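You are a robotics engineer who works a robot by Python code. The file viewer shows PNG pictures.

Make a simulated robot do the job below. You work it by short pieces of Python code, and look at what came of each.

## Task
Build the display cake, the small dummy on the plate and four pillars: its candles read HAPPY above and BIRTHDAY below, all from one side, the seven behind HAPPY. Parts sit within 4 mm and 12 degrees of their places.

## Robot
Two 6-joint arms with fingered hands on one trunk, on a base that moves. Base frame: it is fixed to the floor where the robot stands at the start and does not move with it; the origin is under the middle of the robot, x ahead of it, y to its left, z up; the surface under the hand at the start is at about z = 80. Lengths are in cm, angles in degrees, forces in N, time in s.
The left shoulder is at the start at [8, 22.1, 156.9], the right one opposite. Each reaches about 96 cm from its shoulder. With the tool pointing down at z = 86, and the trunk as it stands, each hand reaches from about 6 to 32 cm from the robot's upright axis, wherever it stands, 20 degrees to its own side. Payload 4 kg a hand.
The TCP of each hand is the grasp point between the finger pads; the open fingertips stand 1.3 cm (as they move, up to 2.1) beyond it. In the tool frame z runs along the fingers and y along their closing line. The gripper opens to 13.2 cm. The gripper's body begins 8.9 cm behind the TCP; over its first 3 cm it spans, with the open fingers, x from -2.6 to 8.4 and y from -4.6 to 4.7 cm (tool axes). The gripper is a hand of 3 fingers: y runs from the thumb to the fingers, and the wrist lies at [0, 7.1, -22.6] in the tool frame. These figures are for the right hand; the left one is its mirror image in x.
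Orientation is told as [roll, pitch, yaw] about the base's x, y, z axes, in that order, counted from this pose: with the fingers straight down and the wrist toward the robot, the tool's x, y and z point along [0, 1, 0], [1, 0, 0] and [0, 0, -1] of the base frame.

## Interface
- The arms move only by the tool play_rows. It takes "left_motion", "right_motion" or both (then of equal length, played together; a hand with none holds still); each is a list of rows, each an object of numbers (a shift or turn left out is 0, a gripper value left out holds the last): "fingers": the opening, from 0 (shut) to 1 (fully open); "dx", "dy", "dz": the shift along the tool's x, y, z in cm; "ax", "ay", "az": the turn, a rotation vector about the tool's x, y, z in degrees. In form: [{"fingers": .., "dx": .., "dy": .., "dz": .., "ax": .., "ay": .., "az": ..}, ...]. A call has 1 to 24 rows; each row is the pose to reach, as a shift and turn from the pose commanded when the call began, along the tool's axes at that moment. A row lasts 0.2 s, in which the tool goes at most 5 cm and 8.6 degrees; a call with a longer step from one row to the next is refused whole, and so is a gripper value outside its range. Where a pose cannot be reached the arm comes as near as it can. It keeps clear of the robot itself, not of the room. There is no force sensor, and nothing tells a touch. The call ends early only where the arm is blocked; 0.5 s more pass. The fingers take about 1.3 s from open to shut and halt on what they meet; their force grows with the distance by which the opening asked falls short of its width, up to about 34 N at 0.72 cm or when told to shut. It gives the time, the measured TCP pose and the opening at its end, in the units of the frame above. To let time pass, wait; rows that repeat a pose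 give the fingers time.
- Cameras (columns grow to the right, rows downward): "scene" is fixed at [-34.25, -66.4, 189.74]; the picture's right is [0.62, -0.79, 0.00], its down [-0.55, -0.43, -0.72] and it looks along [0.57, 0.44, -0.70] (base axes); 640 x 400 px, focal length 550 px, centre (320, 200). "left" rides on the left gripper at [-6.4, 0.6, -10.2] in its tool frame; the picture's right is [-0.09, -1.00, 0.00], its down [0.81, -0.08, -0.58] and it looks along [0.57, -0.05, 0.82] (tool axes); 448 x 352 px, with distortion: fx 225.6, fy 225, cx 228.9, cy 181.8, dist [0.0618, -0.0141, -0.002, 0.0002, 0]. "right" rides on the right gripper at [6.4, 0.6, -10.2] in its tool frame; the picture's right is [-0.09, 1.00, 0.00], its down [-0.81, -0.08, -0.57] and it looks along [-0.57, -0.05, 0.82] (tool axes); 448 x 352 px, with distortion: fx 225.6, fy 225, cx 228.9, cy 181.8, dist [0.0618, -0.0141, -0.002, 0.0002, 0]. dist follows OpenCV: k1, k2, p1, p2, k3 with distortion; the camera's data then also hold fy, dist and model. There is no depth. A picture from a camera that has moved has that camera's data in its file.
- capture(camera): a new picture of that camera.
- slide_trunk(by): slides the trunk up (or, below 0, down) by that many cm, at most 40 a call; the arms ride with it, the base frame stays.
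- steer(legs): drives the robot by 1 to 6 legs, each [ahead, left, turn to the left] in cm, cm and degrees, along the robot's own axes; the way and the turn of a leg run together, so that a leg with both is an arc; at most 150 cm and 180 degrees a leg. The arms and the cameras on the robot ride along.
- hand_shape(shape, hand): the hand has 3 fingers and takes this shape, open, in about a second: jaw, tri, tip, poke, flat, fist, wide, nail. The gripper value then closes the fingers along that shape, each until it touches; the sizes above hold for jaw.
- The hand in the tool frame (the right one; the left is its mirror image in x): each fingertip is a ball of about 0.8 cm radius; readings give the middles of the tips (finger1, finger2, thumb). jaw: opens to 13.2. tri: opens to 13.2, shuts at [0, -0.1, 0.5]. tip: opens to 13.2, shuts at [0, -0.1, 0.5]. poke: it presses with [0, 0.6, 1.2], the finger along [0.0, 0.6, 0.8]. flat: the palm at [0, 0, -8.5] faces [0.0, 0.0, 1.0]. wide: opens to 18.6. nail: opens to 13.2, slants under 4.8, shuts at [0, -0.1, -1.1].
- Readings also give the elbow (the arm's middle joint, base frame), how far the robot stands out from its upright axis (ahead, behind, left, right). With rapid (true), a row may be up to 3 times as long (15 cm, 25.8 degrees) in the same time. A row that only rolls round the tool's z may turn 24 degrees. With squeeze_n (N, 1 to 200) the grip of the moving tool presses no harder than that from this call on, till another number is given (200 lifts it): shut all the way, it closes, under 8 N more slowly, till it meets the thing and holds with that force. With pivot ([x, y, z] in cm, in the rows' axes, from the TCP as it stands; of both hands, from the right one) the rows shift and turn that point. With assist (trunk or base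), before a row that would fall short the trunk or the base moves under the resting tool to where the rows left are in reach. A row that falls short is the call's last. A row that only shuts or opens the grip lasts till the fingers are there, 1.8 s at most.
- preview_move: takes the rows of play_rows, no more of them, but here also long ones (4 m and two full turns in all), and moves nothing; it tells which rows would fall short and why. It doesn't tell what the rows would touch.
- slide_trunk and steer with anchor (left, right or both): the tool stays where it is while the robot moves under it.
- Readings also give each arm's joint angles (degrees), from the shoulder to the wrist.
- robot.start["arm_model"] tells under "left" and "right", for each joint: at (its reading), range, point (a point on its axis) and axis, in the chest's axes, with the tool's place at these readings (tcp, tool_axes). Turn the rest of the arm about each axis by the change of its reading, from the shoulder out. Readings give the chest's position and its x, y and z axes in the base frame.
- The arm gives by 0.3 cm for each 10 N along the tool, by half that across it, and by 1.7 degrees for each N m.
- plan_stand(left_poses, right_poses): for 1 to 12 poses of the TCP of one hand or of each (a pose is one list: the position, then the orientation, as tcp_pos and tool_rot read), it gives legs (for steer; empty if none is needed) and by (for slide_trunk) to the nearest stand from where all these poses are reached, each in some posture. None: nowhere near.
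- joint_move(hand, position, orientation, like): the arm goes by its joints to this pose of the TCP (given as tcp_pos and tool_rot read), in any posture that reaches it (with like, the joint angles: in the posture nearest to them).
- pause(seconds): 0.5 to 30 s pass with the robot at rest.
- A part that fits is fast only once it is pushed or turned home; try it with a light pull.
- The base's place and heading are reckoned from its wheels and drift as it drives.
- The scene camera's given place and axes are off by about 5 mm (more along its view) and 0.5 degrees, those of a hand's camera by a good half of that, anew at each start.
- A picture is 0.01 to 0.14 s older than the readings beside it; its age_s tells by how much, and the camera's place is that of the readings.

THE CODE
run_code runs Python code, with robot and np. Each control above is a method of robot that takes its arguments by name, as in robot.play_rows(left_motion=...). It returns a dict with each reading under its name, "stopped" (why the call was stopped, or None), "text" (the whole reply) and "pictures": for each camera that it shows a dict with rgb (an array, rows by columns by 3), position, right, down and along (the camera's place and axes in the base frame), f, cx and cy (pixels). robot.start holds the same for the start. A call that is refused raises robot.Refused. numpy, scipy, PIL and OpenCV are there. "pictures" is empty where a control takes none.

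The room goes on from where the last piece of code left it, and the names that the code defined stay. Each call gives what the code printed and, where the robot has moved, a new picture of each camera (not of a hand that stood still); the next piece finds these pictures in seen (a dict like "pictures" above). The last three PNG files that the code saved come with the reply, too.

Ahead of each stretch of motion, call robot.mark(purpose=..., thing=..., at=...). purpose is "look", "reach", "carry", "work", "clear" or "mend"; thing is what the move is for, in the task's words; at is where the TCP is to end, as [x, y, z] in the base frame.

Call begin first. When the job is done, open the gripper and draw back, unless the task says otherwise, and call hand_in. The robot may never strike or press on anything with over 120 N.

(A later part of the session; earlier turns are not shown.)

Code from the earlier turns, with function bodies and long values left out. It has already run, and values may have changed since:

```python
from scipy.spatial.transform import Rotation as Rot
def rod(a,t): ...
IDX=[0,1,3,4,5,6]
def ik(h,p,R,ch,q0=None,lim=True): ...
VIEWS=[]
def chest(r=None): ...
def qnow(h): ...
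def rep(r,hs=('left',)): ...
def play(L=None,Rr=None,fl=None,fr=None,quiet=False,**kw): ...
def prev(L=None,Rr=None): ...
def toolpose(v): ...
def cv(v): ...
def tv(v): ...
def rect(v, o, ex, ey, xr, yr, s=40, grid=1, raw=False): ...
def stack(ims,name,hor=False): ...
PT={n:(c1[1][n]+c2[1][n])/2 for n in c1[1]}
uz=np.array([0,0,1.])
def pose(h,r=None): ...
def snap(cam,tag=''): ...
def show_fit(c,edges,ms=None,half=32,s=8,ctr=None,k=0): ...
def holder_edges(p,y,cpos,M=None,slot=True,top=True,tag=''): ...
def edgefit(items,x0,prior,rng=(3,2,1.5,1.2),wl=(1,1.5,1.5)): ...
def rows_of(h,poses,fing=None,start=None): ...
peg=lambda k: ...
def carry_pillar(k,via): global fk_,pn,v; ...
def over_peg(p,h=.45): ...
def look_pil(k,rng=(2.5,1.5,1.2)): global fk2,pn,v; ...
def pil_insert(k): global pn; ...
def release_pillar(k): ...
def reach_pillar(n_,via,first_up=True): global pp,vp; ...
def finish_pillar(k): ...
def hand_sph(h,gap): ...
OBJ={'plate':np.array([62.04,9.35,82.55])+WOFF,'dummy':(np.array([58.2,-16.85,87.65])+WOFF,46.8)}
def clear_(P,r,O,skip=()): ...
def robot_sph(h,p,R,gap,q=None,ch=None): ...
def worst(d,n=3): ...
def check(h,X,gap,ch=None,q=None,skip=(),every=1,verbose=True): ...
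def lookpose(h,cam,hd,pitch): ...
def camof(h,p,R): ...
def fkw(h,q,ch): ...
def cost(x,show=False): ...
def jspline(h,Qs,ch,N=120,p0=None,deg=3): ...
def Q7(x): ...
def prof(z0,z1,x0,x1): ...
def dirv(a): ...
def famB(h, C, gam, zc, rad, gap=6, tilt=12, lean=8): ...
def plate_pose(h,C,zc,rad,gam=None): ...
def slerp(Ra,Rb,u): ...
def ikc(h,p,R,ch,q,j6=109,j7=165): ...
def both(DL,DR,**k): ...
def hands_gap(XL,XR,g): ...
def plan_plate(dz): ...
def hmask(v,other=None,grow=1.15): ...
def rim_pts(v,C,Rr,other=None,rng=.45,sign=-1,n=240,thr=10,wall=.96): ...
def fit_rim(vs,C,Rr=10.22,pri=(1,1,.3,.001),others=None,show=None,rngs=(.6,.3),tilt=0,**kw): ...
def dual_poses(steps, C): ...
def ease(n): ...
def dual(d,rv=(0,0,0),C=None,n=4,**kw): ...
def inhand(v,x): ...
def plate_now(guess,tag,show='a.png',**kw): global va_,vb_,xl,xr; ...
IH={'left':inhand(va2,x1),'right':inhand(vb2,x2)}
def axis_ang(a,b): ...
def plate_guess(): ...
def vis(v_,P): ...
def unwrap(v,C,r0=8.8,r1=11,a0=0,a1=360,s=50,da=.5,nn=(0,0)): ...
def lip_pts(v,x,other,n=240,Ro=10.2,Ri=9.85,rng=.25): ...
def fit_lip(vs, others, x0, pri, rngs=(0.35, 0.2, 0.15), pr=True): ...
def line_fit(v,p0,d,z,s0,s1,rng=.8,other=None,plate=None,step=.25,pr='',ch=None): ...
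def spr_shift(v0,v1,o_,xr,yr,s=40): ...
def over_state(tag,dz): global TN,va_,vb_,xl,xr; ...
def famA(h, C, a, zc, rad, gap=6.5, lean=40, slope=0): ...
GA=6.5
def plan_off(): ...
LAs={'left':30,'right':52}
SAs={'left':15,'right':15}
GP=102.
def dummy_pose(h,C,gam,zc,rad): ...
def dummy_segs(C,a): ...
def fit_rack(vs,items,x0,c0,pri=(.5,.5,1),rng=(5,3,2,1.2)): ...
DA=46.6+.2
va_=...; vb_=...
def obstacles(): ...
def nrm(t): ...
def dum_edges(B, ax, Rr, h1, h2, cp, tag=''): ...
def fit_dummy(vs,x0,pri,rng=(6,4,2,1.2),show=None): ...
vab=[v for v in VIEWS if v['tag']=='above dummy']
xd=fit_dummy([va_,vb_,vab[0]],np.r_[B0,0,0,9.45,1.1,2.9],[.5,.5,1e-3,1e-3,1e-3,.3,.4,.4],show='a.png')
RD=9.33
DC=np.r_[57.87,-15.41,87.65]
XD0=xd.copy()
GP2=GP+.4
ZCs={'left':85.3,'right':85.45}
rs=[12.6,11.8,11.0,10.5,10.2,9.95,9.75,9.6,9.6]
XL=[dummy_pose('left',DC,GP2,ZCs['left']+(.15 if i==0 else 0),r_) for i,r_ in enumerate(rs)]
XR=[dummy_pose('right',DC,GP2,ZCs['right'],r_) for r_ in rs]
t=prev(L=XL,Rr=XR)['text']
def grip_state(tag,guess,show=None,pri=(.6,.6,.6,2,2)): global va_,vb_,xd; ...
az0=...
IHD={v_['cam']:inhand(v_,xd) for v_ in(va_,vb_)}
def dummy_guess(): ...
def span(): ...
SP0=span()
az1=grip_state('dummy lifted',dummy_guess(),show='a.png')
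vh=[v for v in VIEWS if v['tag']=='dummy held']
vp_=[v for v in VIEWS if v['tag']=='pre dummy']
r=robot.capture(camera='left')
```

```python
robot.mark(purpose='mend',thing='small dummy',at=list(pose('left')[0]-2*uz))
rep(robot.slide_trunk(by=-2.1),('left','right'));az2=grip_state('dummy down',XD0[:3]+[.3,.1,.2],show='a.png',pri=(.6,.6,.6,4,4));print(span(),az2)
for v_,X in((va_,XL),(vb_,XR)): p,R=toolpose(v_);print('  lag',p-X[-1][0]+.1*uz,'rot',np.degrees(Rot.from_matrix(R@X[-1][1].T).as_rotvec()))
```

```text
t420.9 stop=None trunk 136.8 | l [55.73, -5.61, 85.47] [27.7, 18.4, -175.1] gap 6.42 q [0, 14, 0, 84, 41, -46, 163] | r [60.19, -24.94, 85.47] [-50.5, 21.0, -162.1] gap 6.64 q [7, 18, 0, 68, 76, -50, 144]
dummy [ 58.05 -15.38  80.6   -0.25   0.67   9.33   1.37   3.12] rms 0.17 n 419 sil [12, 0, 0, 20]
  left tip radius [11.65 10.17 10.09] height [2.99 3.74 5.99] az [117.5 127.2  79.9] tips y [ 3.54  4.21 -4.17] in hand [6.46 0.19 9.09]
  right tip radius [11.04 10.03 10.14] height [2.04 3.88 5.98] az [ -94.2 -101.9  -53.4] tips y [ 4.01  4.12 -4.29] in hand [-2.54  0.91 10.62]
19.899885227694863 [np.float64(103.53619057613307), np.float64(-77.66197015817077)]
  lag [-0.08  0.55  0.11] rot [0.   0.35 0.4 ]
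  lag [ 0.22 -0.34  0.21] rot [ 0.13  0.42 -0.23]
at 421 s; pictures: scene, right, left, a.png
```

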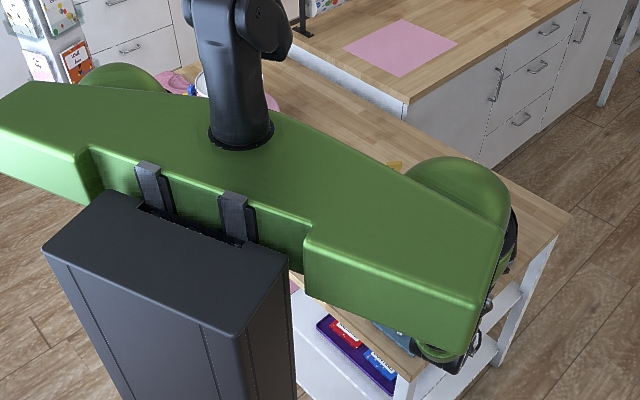

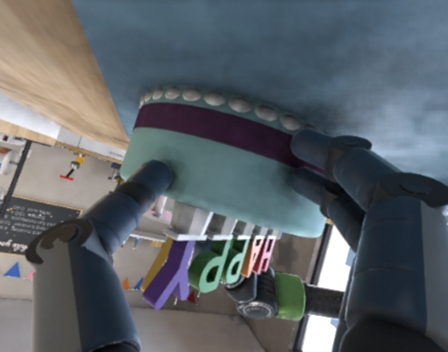

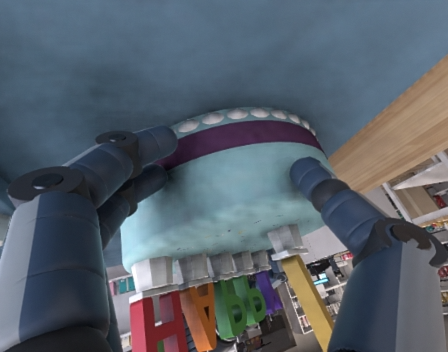

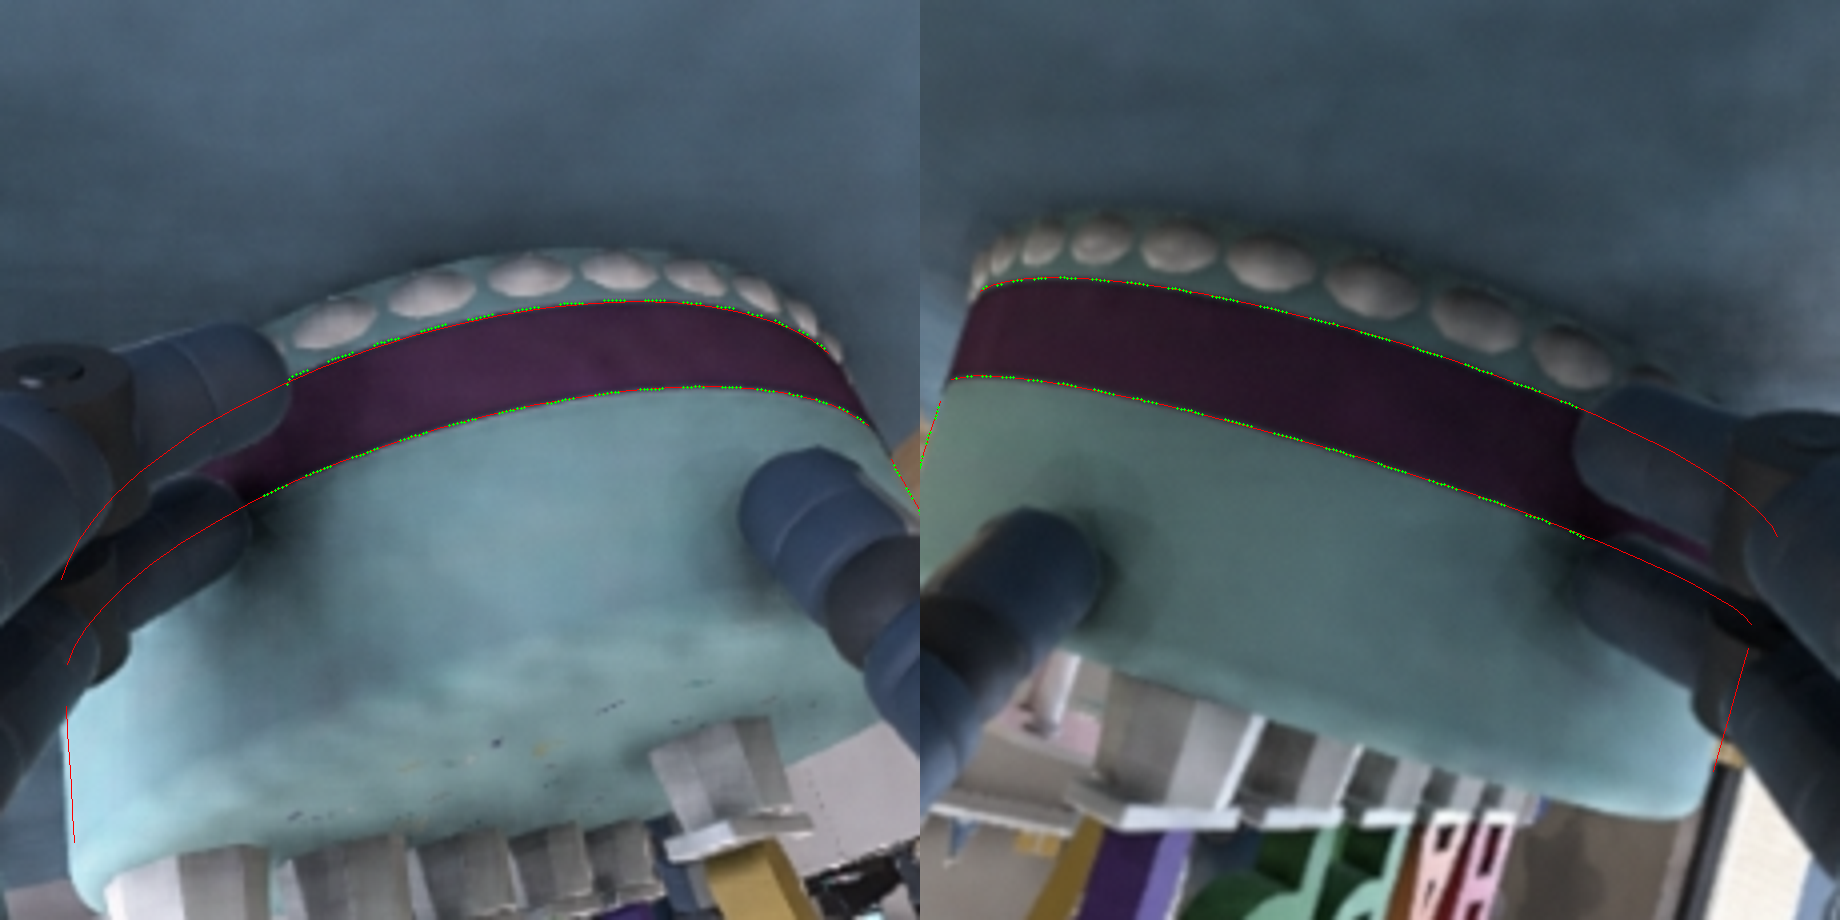

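```python
CMD={'left':(XL[-1][0]-.1*uz,XL[-1][1]),'right':(XR[-1][0]-.1*uz,XR[-1][1])}
def play_cmd(XL,XR,**kw):
    r=robot.play_rows(left_motion=rows_of('left',XL,None,CMD['left']),right_motion=rows_of('right',XR,None,CMD['right']),**kw);rep(r,('left','right'));CMD['left'],CMD['right']=XL[-1],XR[-1];return r
def lags():
    for v_ in(va_,vb_): p,R=toolpose(v_);c_=CMD[v_['cam']];print('  lag',p-c_[0],'rot',np.degrees(Rot.from_matrix(R@c_[1].T).as_rotvec()))
DC=np.r_[58.03,-15.39,87.65];OBJ['dummy']=(DC,DA)
seq=[(9.95,0),(10.3,-.15),(10.3,-.45),(10.1,-.55),(9.8,-.55),(9.5,-.55),(9.25,-.55),(9.08,-.55),(9.08,-.55)]
XL=[dummy_pose('left',DC,GP2,85.3+z,r_) for r_,z in seq];XR=[dummy_pose('right',DC,GP2,85.4+z,r_) for r_,z in seq]
for h,X in(('left',XL),('right',XR)): Q,W=check(h,X[:4],GA,skip=('dummy',),verbose=False);print(Q[-1][IDX].round(0),worst(W,5))
robot.mark(purpose='mend',thing='small dummy',at=list(XL[-1][0]));r=play_cmd(XL,XR)
az0=grip_state('dummy held 2',np.r_[DC[:2],80.6]);lags();print(span())
IHD={v_['cam']:inhand(v_,xd) for v_ in(va_,vb_)}
```

```text
[  0.  15.  81.  43. -44. 161.] table 1.1 D0 3.5 N 3.8 seven1 3.8 4 3.9
[  7.  20.  65.  78. -50. 141.] table 0.6 D4 0.6 p2 1.5 p3 2.4 D3 3.7
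t423.3 stop=None trunk 136.8 | l [56.01, -5.6, 84.92] [27.3, 18.6, -175.2] gap 6.60 q [0, 14, 0, 83, 41, -44, 162] | r [60.35, -24.78, 84.78] [-50.4, 21.0, -162.7] gap 6.64 q [6, 18, 0, 67, 77, -49, 142]
dummy [ 58.02 -15.37  80.58  -0.24   0.33   9.33   1.37   3.12] rms 0.17 n 405 sil [4, 0, 0, 20]
  left tip radius [11.62 10.14 10.06] height [2.11 3.08 5.4 ] az [118.6 127.5  78.7] tips y [ 3.99  4.44 -4.17] in hand [6.69 0.19 8.48]
  right tip radius [10.7  10.07 10.1 ] height [1.69 2.97 5.43] az [ -91.  -103.5  -52.1] tips y [ 3.6   4.81 -4.2 ] in hand [-3.08  1.09 10.14]
  lag [-0.19  1.   -0.  ] rot [0.43 0.19 0.36]
  lag [ 0.44 -0.78  0.1 ] rot [ 0.04  0.3  -0.89]
19.69291160279643
at 423 s; pictures: scene, right, left
```

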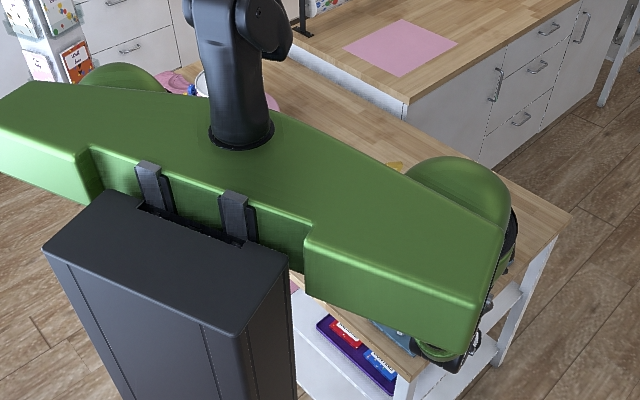

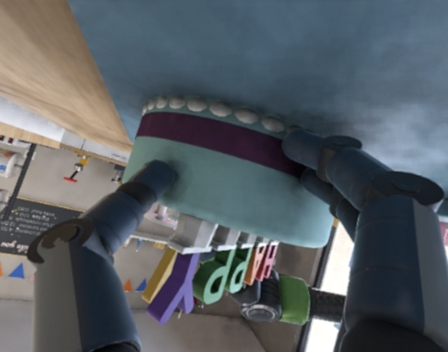

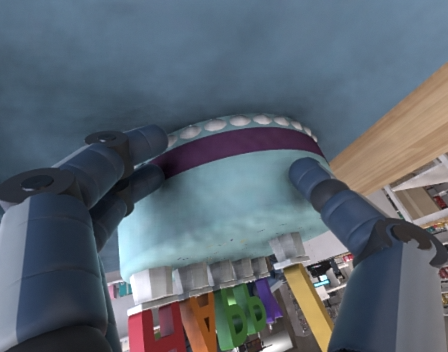

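```python
print([(i,v['cam'],round(v['gap'],1)) for i,v in enumerate(VIEWS) if v['cam']!='scene' and v['gap']>7])
ims=[]
for v_ in([v for v in VIEWS if v['cam']=='right' and v['gap']>13][-1],vp_[1]):
    ims.append(rect(tv(v_),[0,0,0],[0,1,0],[0,0,1],(-10,10),(-10,3),s=42,raw=True))
c=cv(vab[1]);p,R=toolpose(vab[0]);ims2=rect(vab[1],p,R[:,1],R[:,2],(-10,10),(-12,3),s=42)
stack([stack(ims,'b.png',True),ims2],'a.png')
```

```text
[(0, 'left', 13.2), (1, 'right', 13.2), (3, 'left', 13.2), (4, 'right', 13.2), (6, 'left', 7.0), (7, 'right', 13.2), (8, 'left', 7.0), (9, 'right', 13.2), (13, 'right', 13.2), (15, 'right', 13.2), (17, 'right', 13.2), (19, 'right', 13.2), (21, 'right', 13.2), (23, 'right', 13.2), (25, 'right', 13.2), (28, 'right', 13.2), (30, 'right', 13.2), (98, 'right', 13.2)]
at 423 s; pictures: b.png, a.png
```

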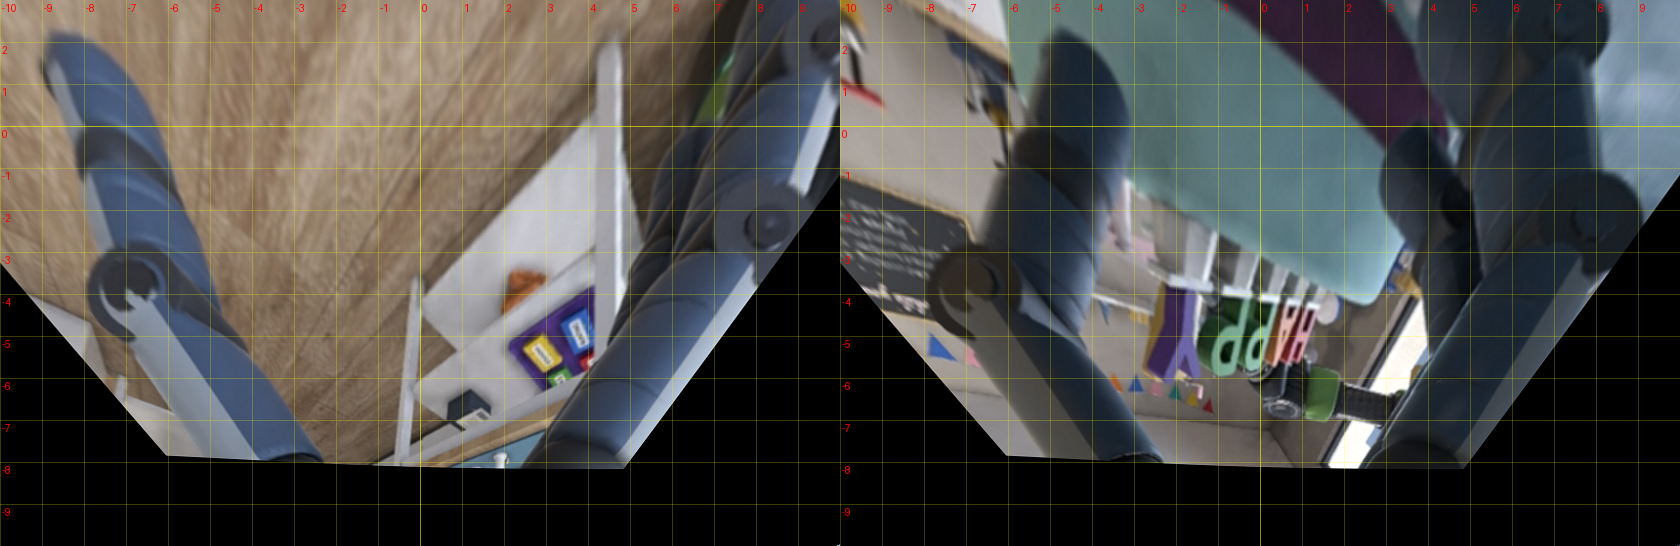

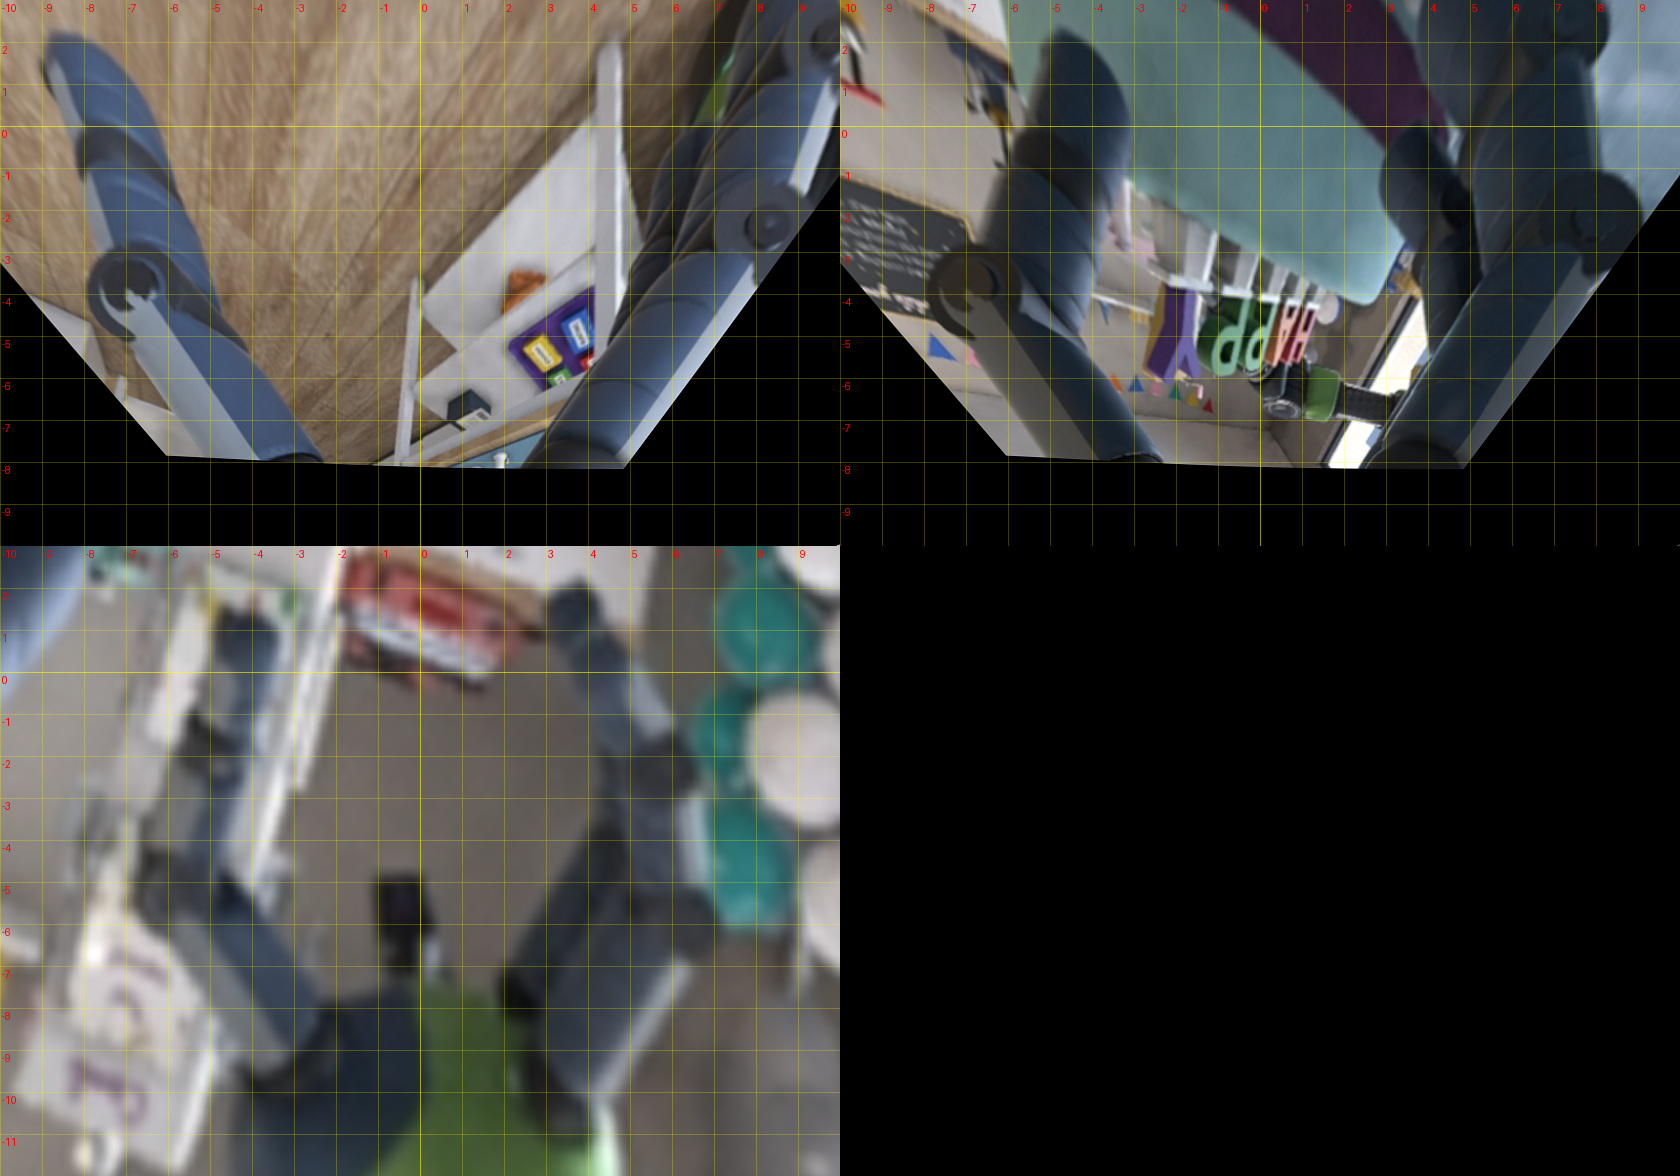

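```python
def hand_sph(h,gap):
    m=1 if h=='right' else -1;S=[];yt=gap/2+.82
    for sx,sy in((1.2,1),(-1.2,1),(0,-1)):
        ym=5.8 if gap>3 else 5.8-(3-gap)*.3;bend=0 if gap>10 else (10-gap)*.07
        for z,y,r in((.5,yt,.82),(-.6,yt+.2*(ym-yt)+.6*bend,.88),(-1.8,yt+.43*(ym-yt)+bend,.97),(-3.3,yt+.7*(ym-yt)+.5*bend,1.02),(-4.9,ym,1.25),(-6.3,ym-1.05,1.15),(-7.8,3.7,1.2)): S.append((sx,sy*y,z,r))
    for x in(-1,1):
        for y in(-3,0,3):
            for z in(-10.4,-12.4): S.append((x,y,z,1.9))
    for x in(4,6.6):
        for y in(-.5,1.7): S.append((m*x,y,-10.6,1.9))
    for u in np.linspace(0,1,4): S.append((0,7.07*u,-15-7.56*u,4.3+u*1.2))
    return np.array(S,float)
DC=np.r_[58.02,-15.37,87.65];RHO=-18;ch=chest()
for h in IH:
    W={};q=qnow(h)
    for a in np.linspace(0,RHO,7):
        OBJ['dummy']=(DC,DA+a);p,R=pose(h);M_=rod(uz,a);Q,w_=check(h,[(DC+M_@(p-DC),M_@R)],6.5,q=q,skip=('dummy',),verbose=False);q=Q[0]
        for k,v_ in w_.items(): W[k]=min(W.get(k,99),v_)
    print(h,q[IDX].round(0),worst(W,6))
OBJ['dummy']=(DC,DA+RHO);O=obstacles()
def edge_gap(h,T,g):
    P,r=robot_sph(h,*T,g);S=[]
    for k in range(3):
        A=np.c_[P[7*k:7*k+7],r[7*k:7*k+7]];A=np.array([a+(b-a)*u for a,b in zip(A,A[1:]) for u in np.linspace(0,1,6)[:-1]]);A=A[np.linalg.norm(A[:,:3]-A[0,:3],axis=1)>1.5]
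        S.append(clear_(A[:,:3],A[:,3],{'d':(DC[:2],RD,80,87.65)},('table',))['d'])
    return np.round(S,1)
for h,las in(('left',(30,36,42)),('right',(36,42,48))):
  for gam in(94,99,104):
    for la in las:
        s=''
        for sl in(0,5):
            T=famA(h,DC,gam if h=='left' else gam+180,85.0,10.1,12,la,sl);q=ik(h,*T,ch,qnow(h),lim=False)[0]
            s+=' | sl%d J4 %d J7 %d edge %s %s'%(sl,q[3],q[6],edge_gap(h,T,12),worst(clear_(*robot_sph(h,*T,12,q,ch),O,('dummy',)),3))
        print(h,gam,la,s)
```

```text
left [  3.  28.  62.  58. -56. 138.] table 1.2 4 2.9 N 3.5 D0 4.0 seven1 4.1 bh3 4.2
right [  2.   5.  84.  63. -29. 161.] table 0.7 D4 1.2 p2 1.3 p1 1.9 p3 2.5 D3 4.1
left 94 30  | sl0 J4 66 J7 169 edge [0.3 1.8 0.2] D0 0.7 table 2.3 D1 4.1 | sl5 J4 69 J7 165 edge [0.3 1.8 0.2] D0 1.0 table 1.8 seven1 4.0
left 94 36  | sl0 J4 62 J7 166 edge [0.4 1.8 0.3] D0 0.9 table 2.1 D1 4.2 | sl5 J4 66 J7 162 edge [0.4 1.8 0.3] D0 1.3 table 1.5 4 4.0
left 94 42  | sl0 J4 58 J7 162 edge [0.5 1.8 0.4] D0 1.1 table 1.9 4 2.9 | sl5 J4 61 J7 158 edge [0.5 1.8 0.4] table 1.4 D0 1.5 4 1.9
left 99 30  | sl0 J4 71 J7 175 edge [0.3 1.8 0.2] D0 0.4 table 2.3 D1 3.9 | sl5 J4 74 J7 172 edge [0.3 1.8 0.2] D0 0.8 table 1.8 bh4 4.1
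left 99 36  | sl0 J4 68 J7 172 edge [0.4 1.8 0.3] D0 0.7 table 2.1 D1 4.0 | sl5 J4 71 J7 168 edge [0.4 1.8 0.3] D0 1.1 table 1.5 bh4 4.1
left 99 42  | sl0 J4 65 J7 169 edge [0.5 1.8 0.4] D0 0.9 table 1.9 4 2.6 | sl5 J4 67 J7 164 edge [0.5 1.8 0.4] D0 1.3 table 1.4 4 1.9
left 104 30  | sl0 J4 75 J7 182 edge [0.3 1.8 0.2] D0 0.4 table 2.3 bh4 3.6 | sl5 J4 78 J7 179 edge [0.3 1.8 0.2] D0 0.8 table 1.8 bh4 3.5
left 104 36  | sl0 J4 73 J7 179 edge [0.4 1.8 0.3] D0 0.6 table 2.1 bh4 3.5 | sl5 J4 76 J7 175 edge [0.4 1.8 0.3] D0 1.0 table 1.5 bh4 3.5
left 104 42  | sl0 J4 71 J7 175 edge [0.5 1.8 0.4] D0 0.8 table 1.9 4 2.8 | sl5 J4 73 J7 171 edge [0.5 1.8 0.4] D0 1.2 table 1.4 4 2.3
right 94 36  | sl0 J4 80 J7 190 edge [1.8 0.4 0.3] table 2.1 D4 2.1 p2 4.2 | sl5 J4 82 J7 186 edge [1.8 0.4 0.3] table 1.5 D4 2.2 p2 4.3
right 94 42  | sl0 J4 78 J7 186 edge [1.8 0.5 0.4] table 1.9 p2 2.9 D4 3.0 | sl5 J4 80 J7 181 edge [1.8 0.5 0.4] table 1.4 D4 2.9 p2 3.0
right 94 48  | sl0 J4 75 J7 181 edge [1.8 0.6 0.5] p2 1.6 table 1.8 D4 3.4 | sl5 J4 77 J7 175 edge [1.7 0.6 0.5] table 1.2 p2 1.7 D4 3.2
right 99 36  | sl0 J4 75 J7 182 edge [1.8 0.4 0.3] D4 2.1 table 2.1 D3 4.0 | sl5 J4 78 J7 179 edge [1.8 0.4 0.3] table 1.5 D4 2.2 p2 4.0
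right 99 42  | sl0 J4 73 J7 178 edge [1.8 0.5 0.4] table 1.9 p2 2.8 D4 3.0 | sl5 J4 75 J7 174 edge [1.8 0.5 0.4] table 1.4 p2 2.7 D4 3.1
right 99 48  | sl0 J4 69 J7 174 edge [1.8 0.6 0.5] p2 1.5 table 1.8 D4 3.6 | sl5 J4 71 J7 168 edge [1.7 0.6 0.5] table 1.2 p2 1.4 D4 3.8
right 104 36  | sl0 J4 70 J7 175 edge [1.8 0.4 0.3] table 2.1 D4 2.2 D3 3.8 | sl5 J4 73 J7 171 edge [1.8 0.4 0.3] table 1.5 D4 2.2 p2 4.0
right 104 42  | sl0 J4 67 J7 172 edge [1.8 0.5 0.4] table 1.9 D4 2.8 p2 2.8 | sl5 J4 70 J7 167 edge [1.8 0.5 0.4] table 1.4 p2 2.7 D4 3.1
right 104 48  | sl0 J4 63 J7 167 edge [1.8 0.6 0.5] p2 1.6 table 1.8 D4 3.1 | sl5 J4 65 J7 162 edge [1.7 0.6 0.5] table 1.2 p2 1.4 D4 3.3
at 423 s; pictures: none, as the robot has not moved
```

```python
st=[(.1*u*uz,RHO*u*uz) for u in ease(8)];XL=[];XR=[]
for d,rv in st:
    M_=rod(uz,rv[2])
    for h,X in(('left',XL),('right',XR)): p,R=CMD[h];X.append((DC+M_@(p-DC)+d,M_@R))
robot.mark(purpose='work',thing='small dummy',at=list(XL[-1][0]));r=play_cmd(XL,XR)
az1=grip_state('dummy turned',np.r_[DC[:2],80.6],show='a.png');lags();print(span(),az0,az1)
```

```text
t425.6 stop=None trunk 136.8 | l [58.86, -5.5, 84.93] [27.0, 18.5, 166.9] gap 6.67 q [3, 27, 0, 64, 57, -56, 139] | r [57.34, -25.03, 84.89] [-50.0, 21.4, 179.5] gap 6.64 q [2, 4, 0, 86, 62, -28, 162]
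dummy [ 57.91 -15.36  80.62  -0.16   0.38   9.33   1.37   3.12] rms 0.13 n 433 sil [3, 13, 1, 20]
  left tip radius [11.57  9.98  9.96] height [2.07 2.98 5.33] az [101.3 110.   61.1] tips y [ 3.99  4.34 -4.17] in hand [6.65 0.09 8.39]
  right tip radius [10.68 10.04 10.2 ] height [1.65 2.92 5.39] az [-108.8 -121.3  -69.1] tips y [ 3.6   4.81 -4.34] in hand [-3.16  1.11 10.09]
  lag [-0.1   0.95 -0.11] rot [0.7  0.16 0.61]
  lag [ 0.11 -0.85  0.02] rot [-0.21 -0.06 -0.82]
19.59919521113686 [np.float64(103.08370992621855), np.float64(-77.78349120050984)] [np.float64(85.557398199211), np.float64(-95.17733929392442)]
at 426 s; pictures: scene, right, left, a.png
```

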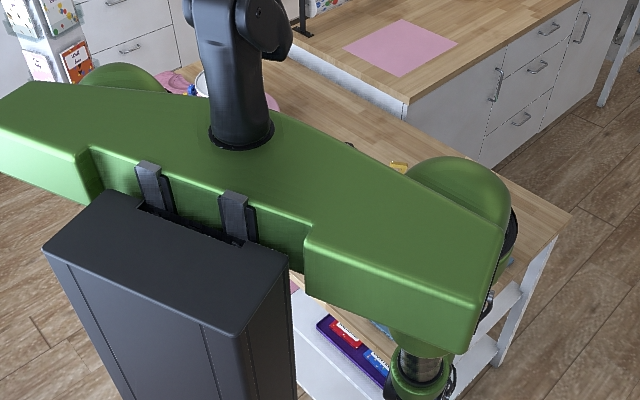

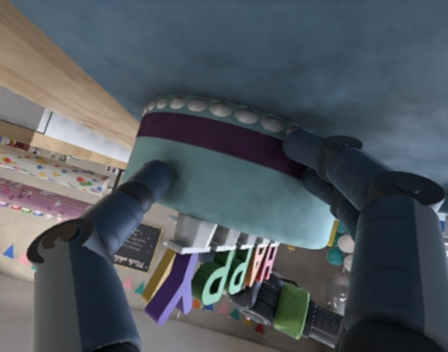

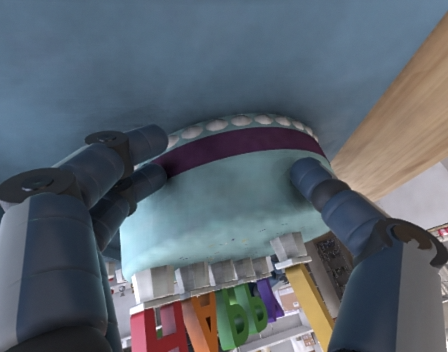

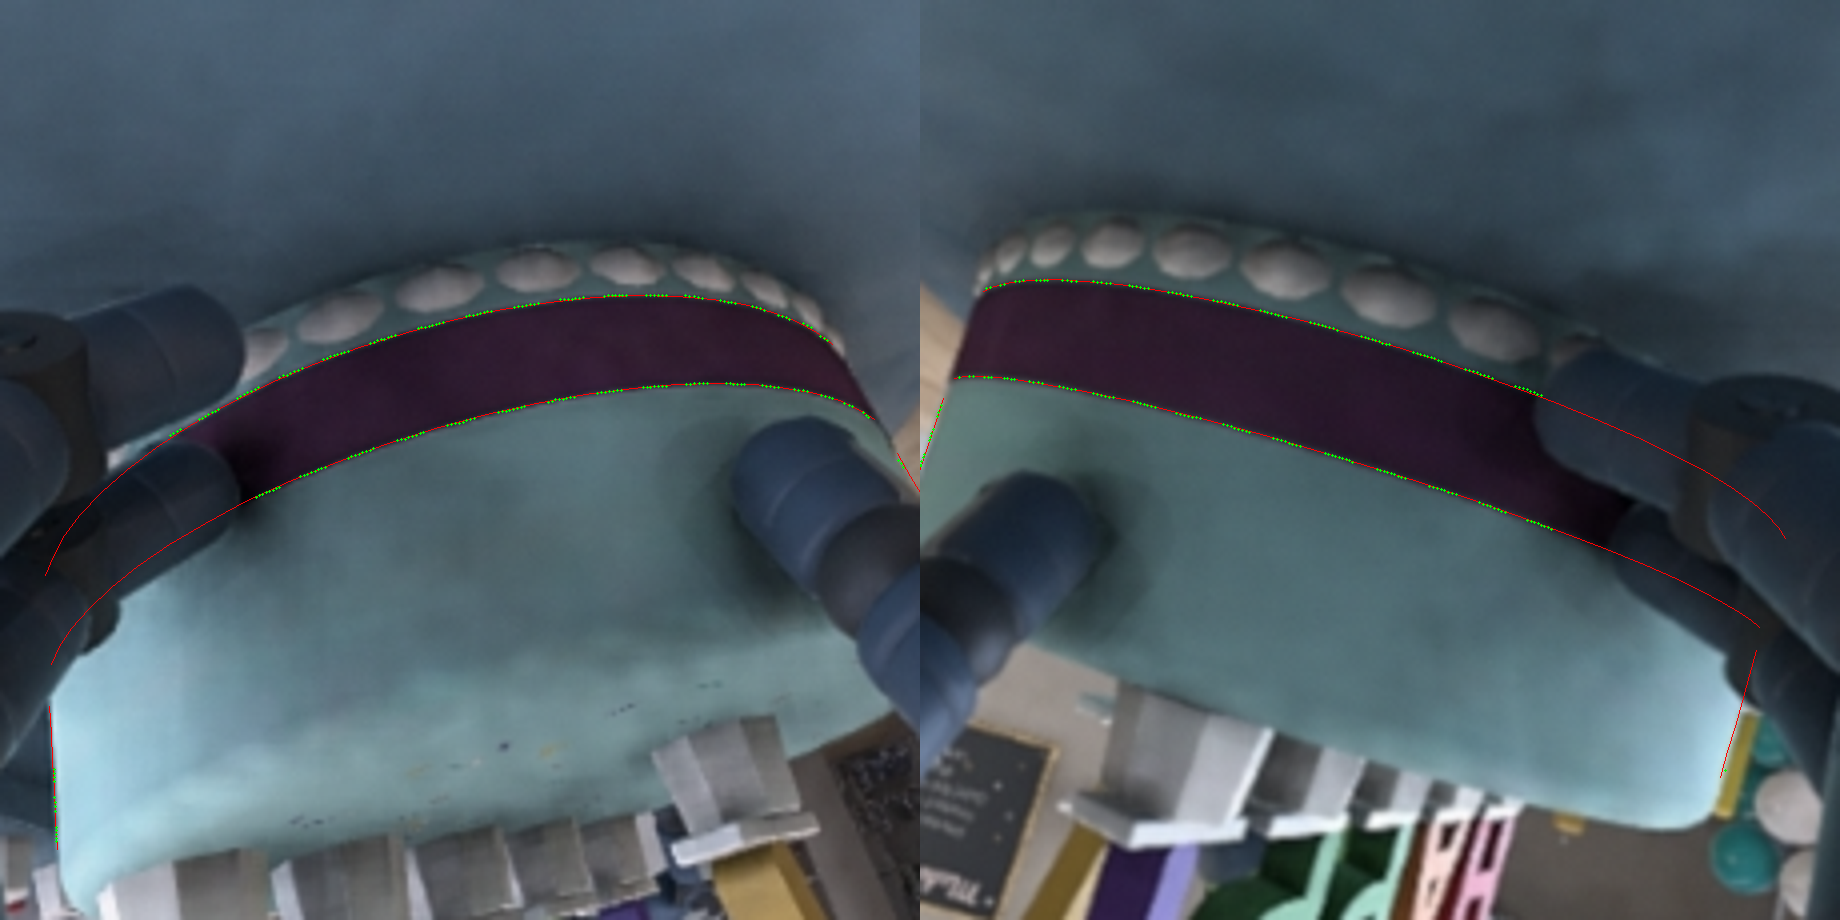

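```python
DC=np.r_[57.92,-15.36,87.65];DA2=DA-17.4;OBJ['dummy']=(DC,DA2);GW=12.
WG={'left':(96,36,4),'right':(284,46,4)};ZW=85.05
def wide_pose(h,rad,u=1,C=None,dz=0):
    a0=(GP2+RHO+(0 if h=='left' else 180),LAs[h],SAs[h]);a,la,sl=np.array(a0)+(np.array(WG[h])-a0)*u
    return famA(h,DC if C is None else C,a,84.9+(ZW-84.9)*u+dz,rad,6.5+(GW-6.5)*u,la,sl)
seq=[(9.5,0),(10.2,0),(10.9,.03),(11.3,.12),(11.45,.27),(11.45,.45),(11.45,.63),(11.4,.8),(11.25,.93),(11.1,1),(11.,1)]
XL=[wide_pose('left',*s) for s in seq];XR=[wide_pose('right',*s) for s in seq];G_=[6.5+(GW-6.5)*min(1,s[1]*1.15) for s in seq]
for h,X in(('left',XL),('right',XR)): Q,W=check(h,X[2:],G_[2:],verbose=False);print(Q[:,6].round(0),Q[-1][IDX].round(0),worst(W,6))
t=prev(L=XL,Rr=XR)['text'];print(t[:30])
if t.startswith('every row'):
    robot.mark(purpose='mend',thing='small dummy',at=list(XL[-1][0]))
    r=robot.play_rows(left_motion=rows_of('left',XL,G_,CMD['left']),right_motion=rows_of('right',XR,G_,CMD['right']));rep(r,('left','right'));CMD['left'],CMD['right']=XL[-1],XR[-1]
    az=grip_state('dummy wide open',np.r_[DC[:2],80.6]);lags()
```

```text
[138. 140. 144. 149. 154. 159. 162. 164. 165.] [  2.  25.  68.  46. -56. 165.] dummy 0.8 table 1.3 D0 2.1 4 2.8 bh4 4.3 bh3 4.7
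[159. 160. 162. 164. 164. 164. 164. 164. 165.] [  4.  23.  67.  56. -52. 165.] table 0.6 p1 0.7 dummy 0.8 D4 1.6 p3 2.3 p2 2.3
every row is in reach
left fin
t428.3 stop=None trunk 136.8 | l [56.99, -5.83, 85.05] [35.8, 6.9, -178.3] gap 12.19 q [3, 24, 0, 69, 46, -56, 164] | r [60.05, -24.28, 84.94] [-45.8, 7.4, -162.2] gap 12.09 q [4, 22, 0, 68, 56, -53, 165]
dummy [ 58.11 -15.42  80.59  -0.12   0.23   9.33   1.37   3.12] rms 0.14 n 575 sil [0, 20, 5, 0]
  left tip radius [12.67 11.23 11.11] height [2.44 3.86 4.9 ] az [128.  134.7  59.3] tips y [ 6.79  6.79 -6.87] in hand [ 5.17 -0.37  9.25]
  right tip radius [12.02 11.03 10.84] height [2.06 3.93 4.89] az [-109.6 -115.8  -37.5] tips y [ 6.81  6.86 -6.91] in hand [-3.26 -0.16  9.62]
  lag [-0.04  0.17 -0.09] rot [-0.13 -0.08 -0.14]
  lag [-0.    0.08 -0.05] rot [0.11 0.15 0.11]
at 428 s; pictures: scene, right, left
```

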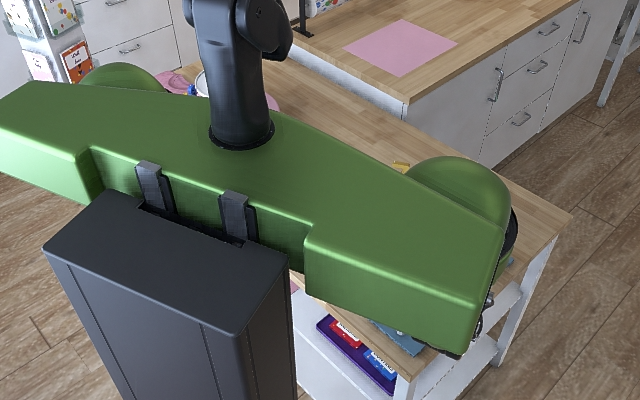

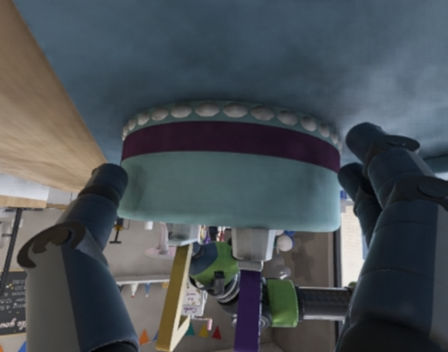

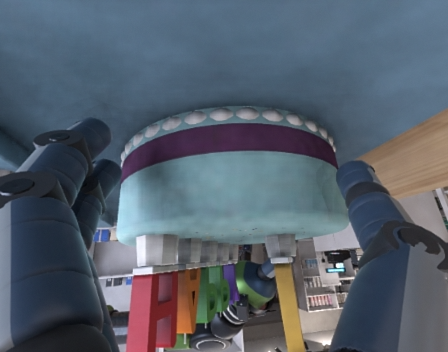

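```python
DREL={n:PT[n]-np.array([58.27,-16.84,80.6]) for n in('s1','s2','s3','s4','s5','s7')}
def dummy_yaw(vs,x_,a0,show=None,use={'left':('s1','s7'),'right':('s5','s7')}):
    ax=nrm(x_[3:5]);Mt=Rot.align_vectors([ax],[uz])[0].as_matrix();its=[]
    for v in vs:
        c=cv(v)
        def md(x,c=c,h=v['cam']):
            Eg=[]
            for n in use[h]: Eg+=[e for e in holder_edges(x_[:3]+Mt@rod(uz,x[0]-46.8)@DREL[n],x[0],c['position'],slot=False,top=False,tag=n) if e[3][0]=='v']
            return Eg
        its.append((c,hmask(v,None,1.0),md))
    x,e,ms=edgefit(its,[a0],np.array([3.]),rng=(5,3,2,1.2));print('dummy away %.2f rms %.2f n %d'%(x[0],e,len(ms)))
    if show: stack([show_fit(it[0],it[2](x),ms,half=100,s=4,k=k) for k,it in enumerate(its)],show,True)
    return x[0]
DA2=dummy_yaw([va_,vb_],xd,DA2,show='a.png');dummy_yaw([va_],xd,DA2);dummy_yaw([vb_],xd,DA2)
DC=np.r_[xd[:2],87.65];OBJ['dummy']=(DC,DA2);CMD={h:pose(h) for h in IH}
rs=[10.75,10.45,10.2,10.0,9.8,9.62,9.5,9.5];XL=[wide_pose('left',r_) for r_ in rs];XR=[wide_pose('right',r_) for r_ in rs]
for h,X in(('left',XL),('right',XR)): Q,W=check(h,X[:4],GW,skip=('dummy',),verbose=False);print(Q[-1][IDX].round(0),worst(W,5))
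robot.mark(purpose='reach',thing='small dummy',at=list(XL[-1][0]));r=play_cmd(XL,XR)
az0=grip_state('dummy wide held',np.r_[DC[:2],80.6]);lags();print(span());IHD={v_['cam']:inhand(v_,xd) for v_ in(va_,vb_)}
```

```text
dummy away 31.20 rms 0.32 n 39
dummy away 35.67 rms 0.18 n 25
dummy away 31.21 rms 0.30 n 25
[  1.  25.  68.  45. -54. 166.] D0 1.1 table 1.7 4 3.9 seven1 4.0 D1 4.3
[  3.  23.  67.  55. -51. 165.] table 1.4 p2 1.9 D4 3.4 D3 4.2 p3 4.8
t430.4 stop=None trunk 136.8 | l [57.33, -7.71, 85.16] [35.5, 7.1, -178.1] gap 11.92 q [0, 24, 0, 70, 45, -54, 167] | r [59.97, -22.95, 85.08] [-45.2, 7.5, -162.3] gap 12.09 q [2, 22, 0, 69, 54, -51, 166]
dummy [ 57.88 -15.65  80.55  -0.27   0.37   9.33   1.37   3.12] rms 0.22 n 569 sil [0, 0, 0, 0]
  left tip radius [10.65 10.04 10.07] height [2.6  4.07 5.1 ] az [128.6 139.5  52. ] tips y [ 6.29  7.16 -6.78] in hand [3.85 0.28 8.3 ]
  right tip radius [10.51  9.85  9.99] height [2.11 4.03 4.97] az [-112.5 -121.3  -29.5] tips y [ 6.81  7.2  -7.  ] in hand [-2.28  0.36  8.5 ]
  lag [-0.04  0.38 -0.01] rot [ 0.18 -0.24  0.23]
  lag [ 0.08 -0.43 -0.02] rot [-0.42 -0.19  0.02]
15.50298858815812
at 430 s; pictures: scene, right, left, a.png
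```

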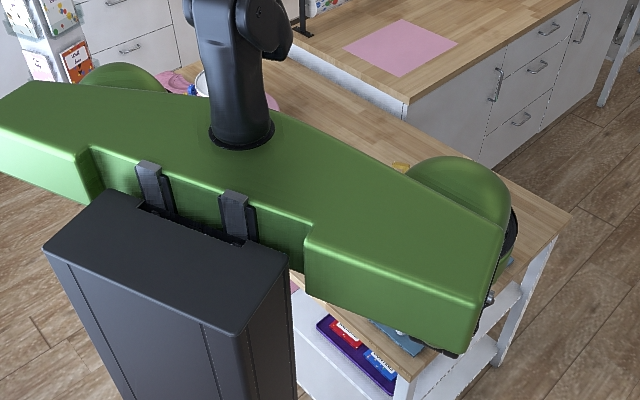

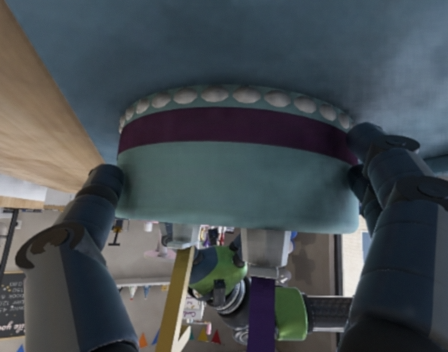

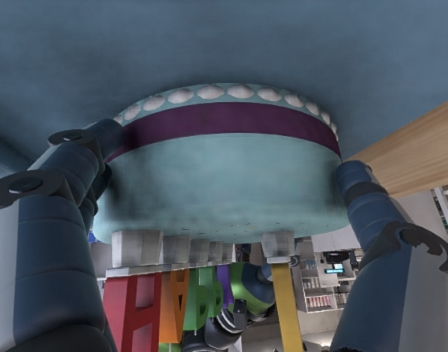

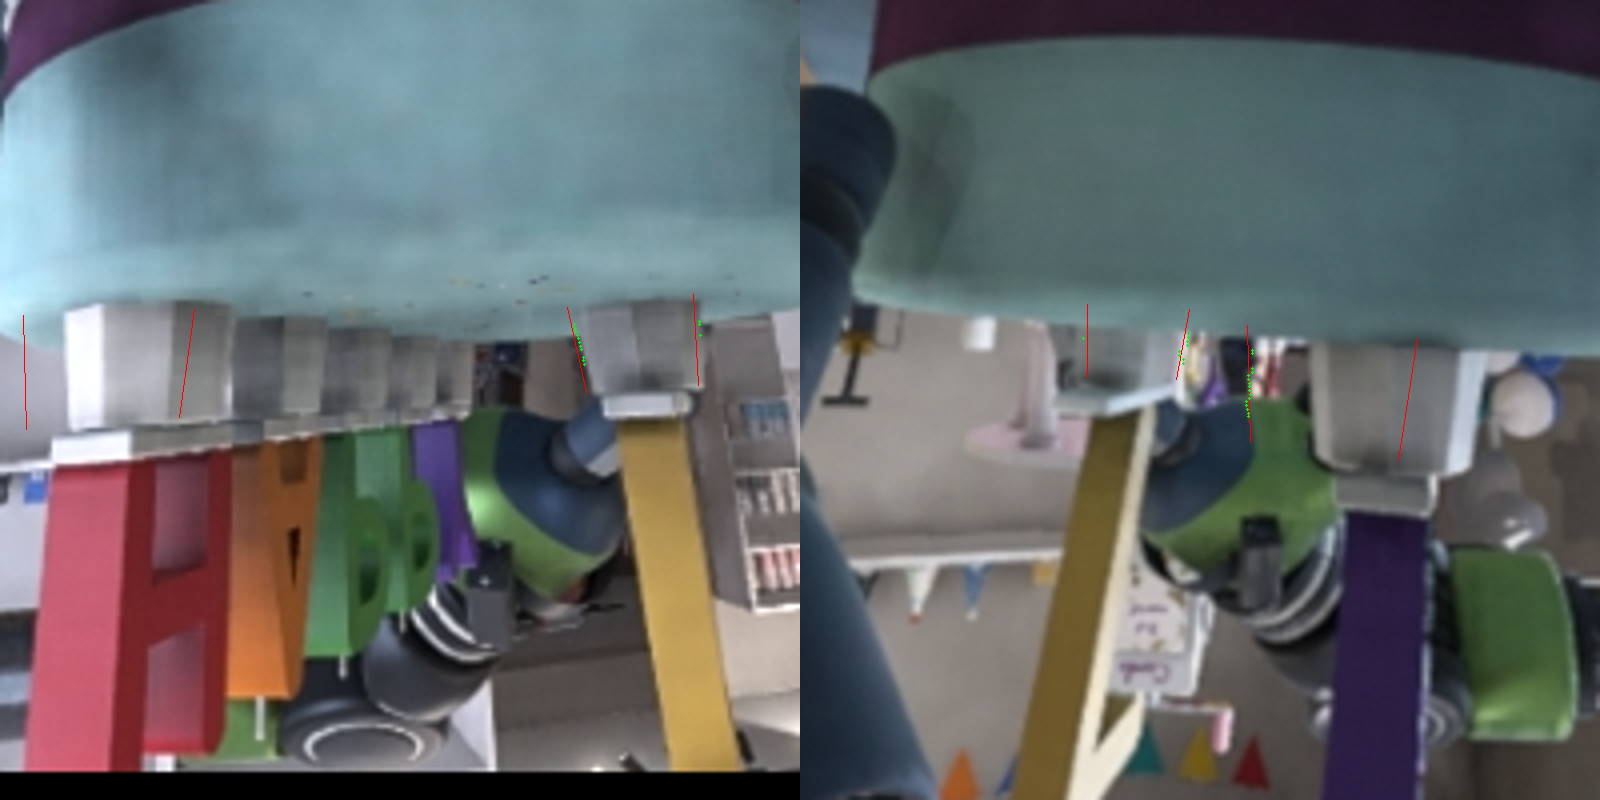

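```python
for a0 in(18,21,24,27): dummy_yaw([va_,vb_],xd,a0)
vW=(va_,vb_);xW=xd.copy();DA2=dummy_yaw([va_,vb_],xd,23.,show='b.png')
robot.mark(purpose='carry',thing='small dummy',at=list(pose('left')[0]+2*uz))
rep(robot.slide_trunk(by=2),('left','right'));CMD={h:(CMD[h][0]+2*uz,CMD[h][1]) for h in CMD}
az1=grip_state('dummy wide lifted',dummy_guess(),show='a.png',pri=(.6,.6,.6,4,4));lags();print(span(),az0,az1)
```

```text
dummy away 16.94 rms 0.23 n 79
dummy away 22.91 rms 0.24 n 120
dummy away 22.91 rms 0.24 n 120
dummy away 25.30 rms 0.18 n 105
dummy away 22.91 rms 0.24 n 119
t431.5 stop=None trunk 138.6 | l [57.42, -7.72, 86.98] [35.2, 6.8, -178.3] gap 11.98 q [0, 24, 0, 70, 44, -55, 167] | r [59.95, -22.81, 86.82] [-45.1, 7.4, -162.0] gap 12.11 q [2, 22, 0, 70, 54, -52, 167]
dummy [ 57.84 -15.48  82.36  -0.31   0.54   9.33   1.37   3.12] rms 0.18 n 577 sil [0, 0, 0, 0]
  left tip radius [10.49  9.89 10.05] height [2.7  4.16 5.08] az [128.8 139.9  50.8] tips y [ 6.29  7.16 -6.85] in hand [3.72 0.3  8.22]
  right tip radius [10.56  9.76 10.03] height [2.16 4.02 5.02] az [-112.1 -120.6  -29.4] tips y [ 6.81  7.08 -7.  ] in hand [-2.27  0.37  8.57]
  lag [-0.    0.38 -0.15] rot [0.42 0.01 0.02]
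  lag [ 0.09 -0.3  -0.14] rot [-0.52 -0.18  0.24]
15.362959811467237 [np.float64(95.73788442513373), np.float64(-75.40038410421317)] [np.float64(95.3421438757484), np.float64(-75.02916712783099)]
at 432 s; pictures: scene, right, left, b.png, a.png
```

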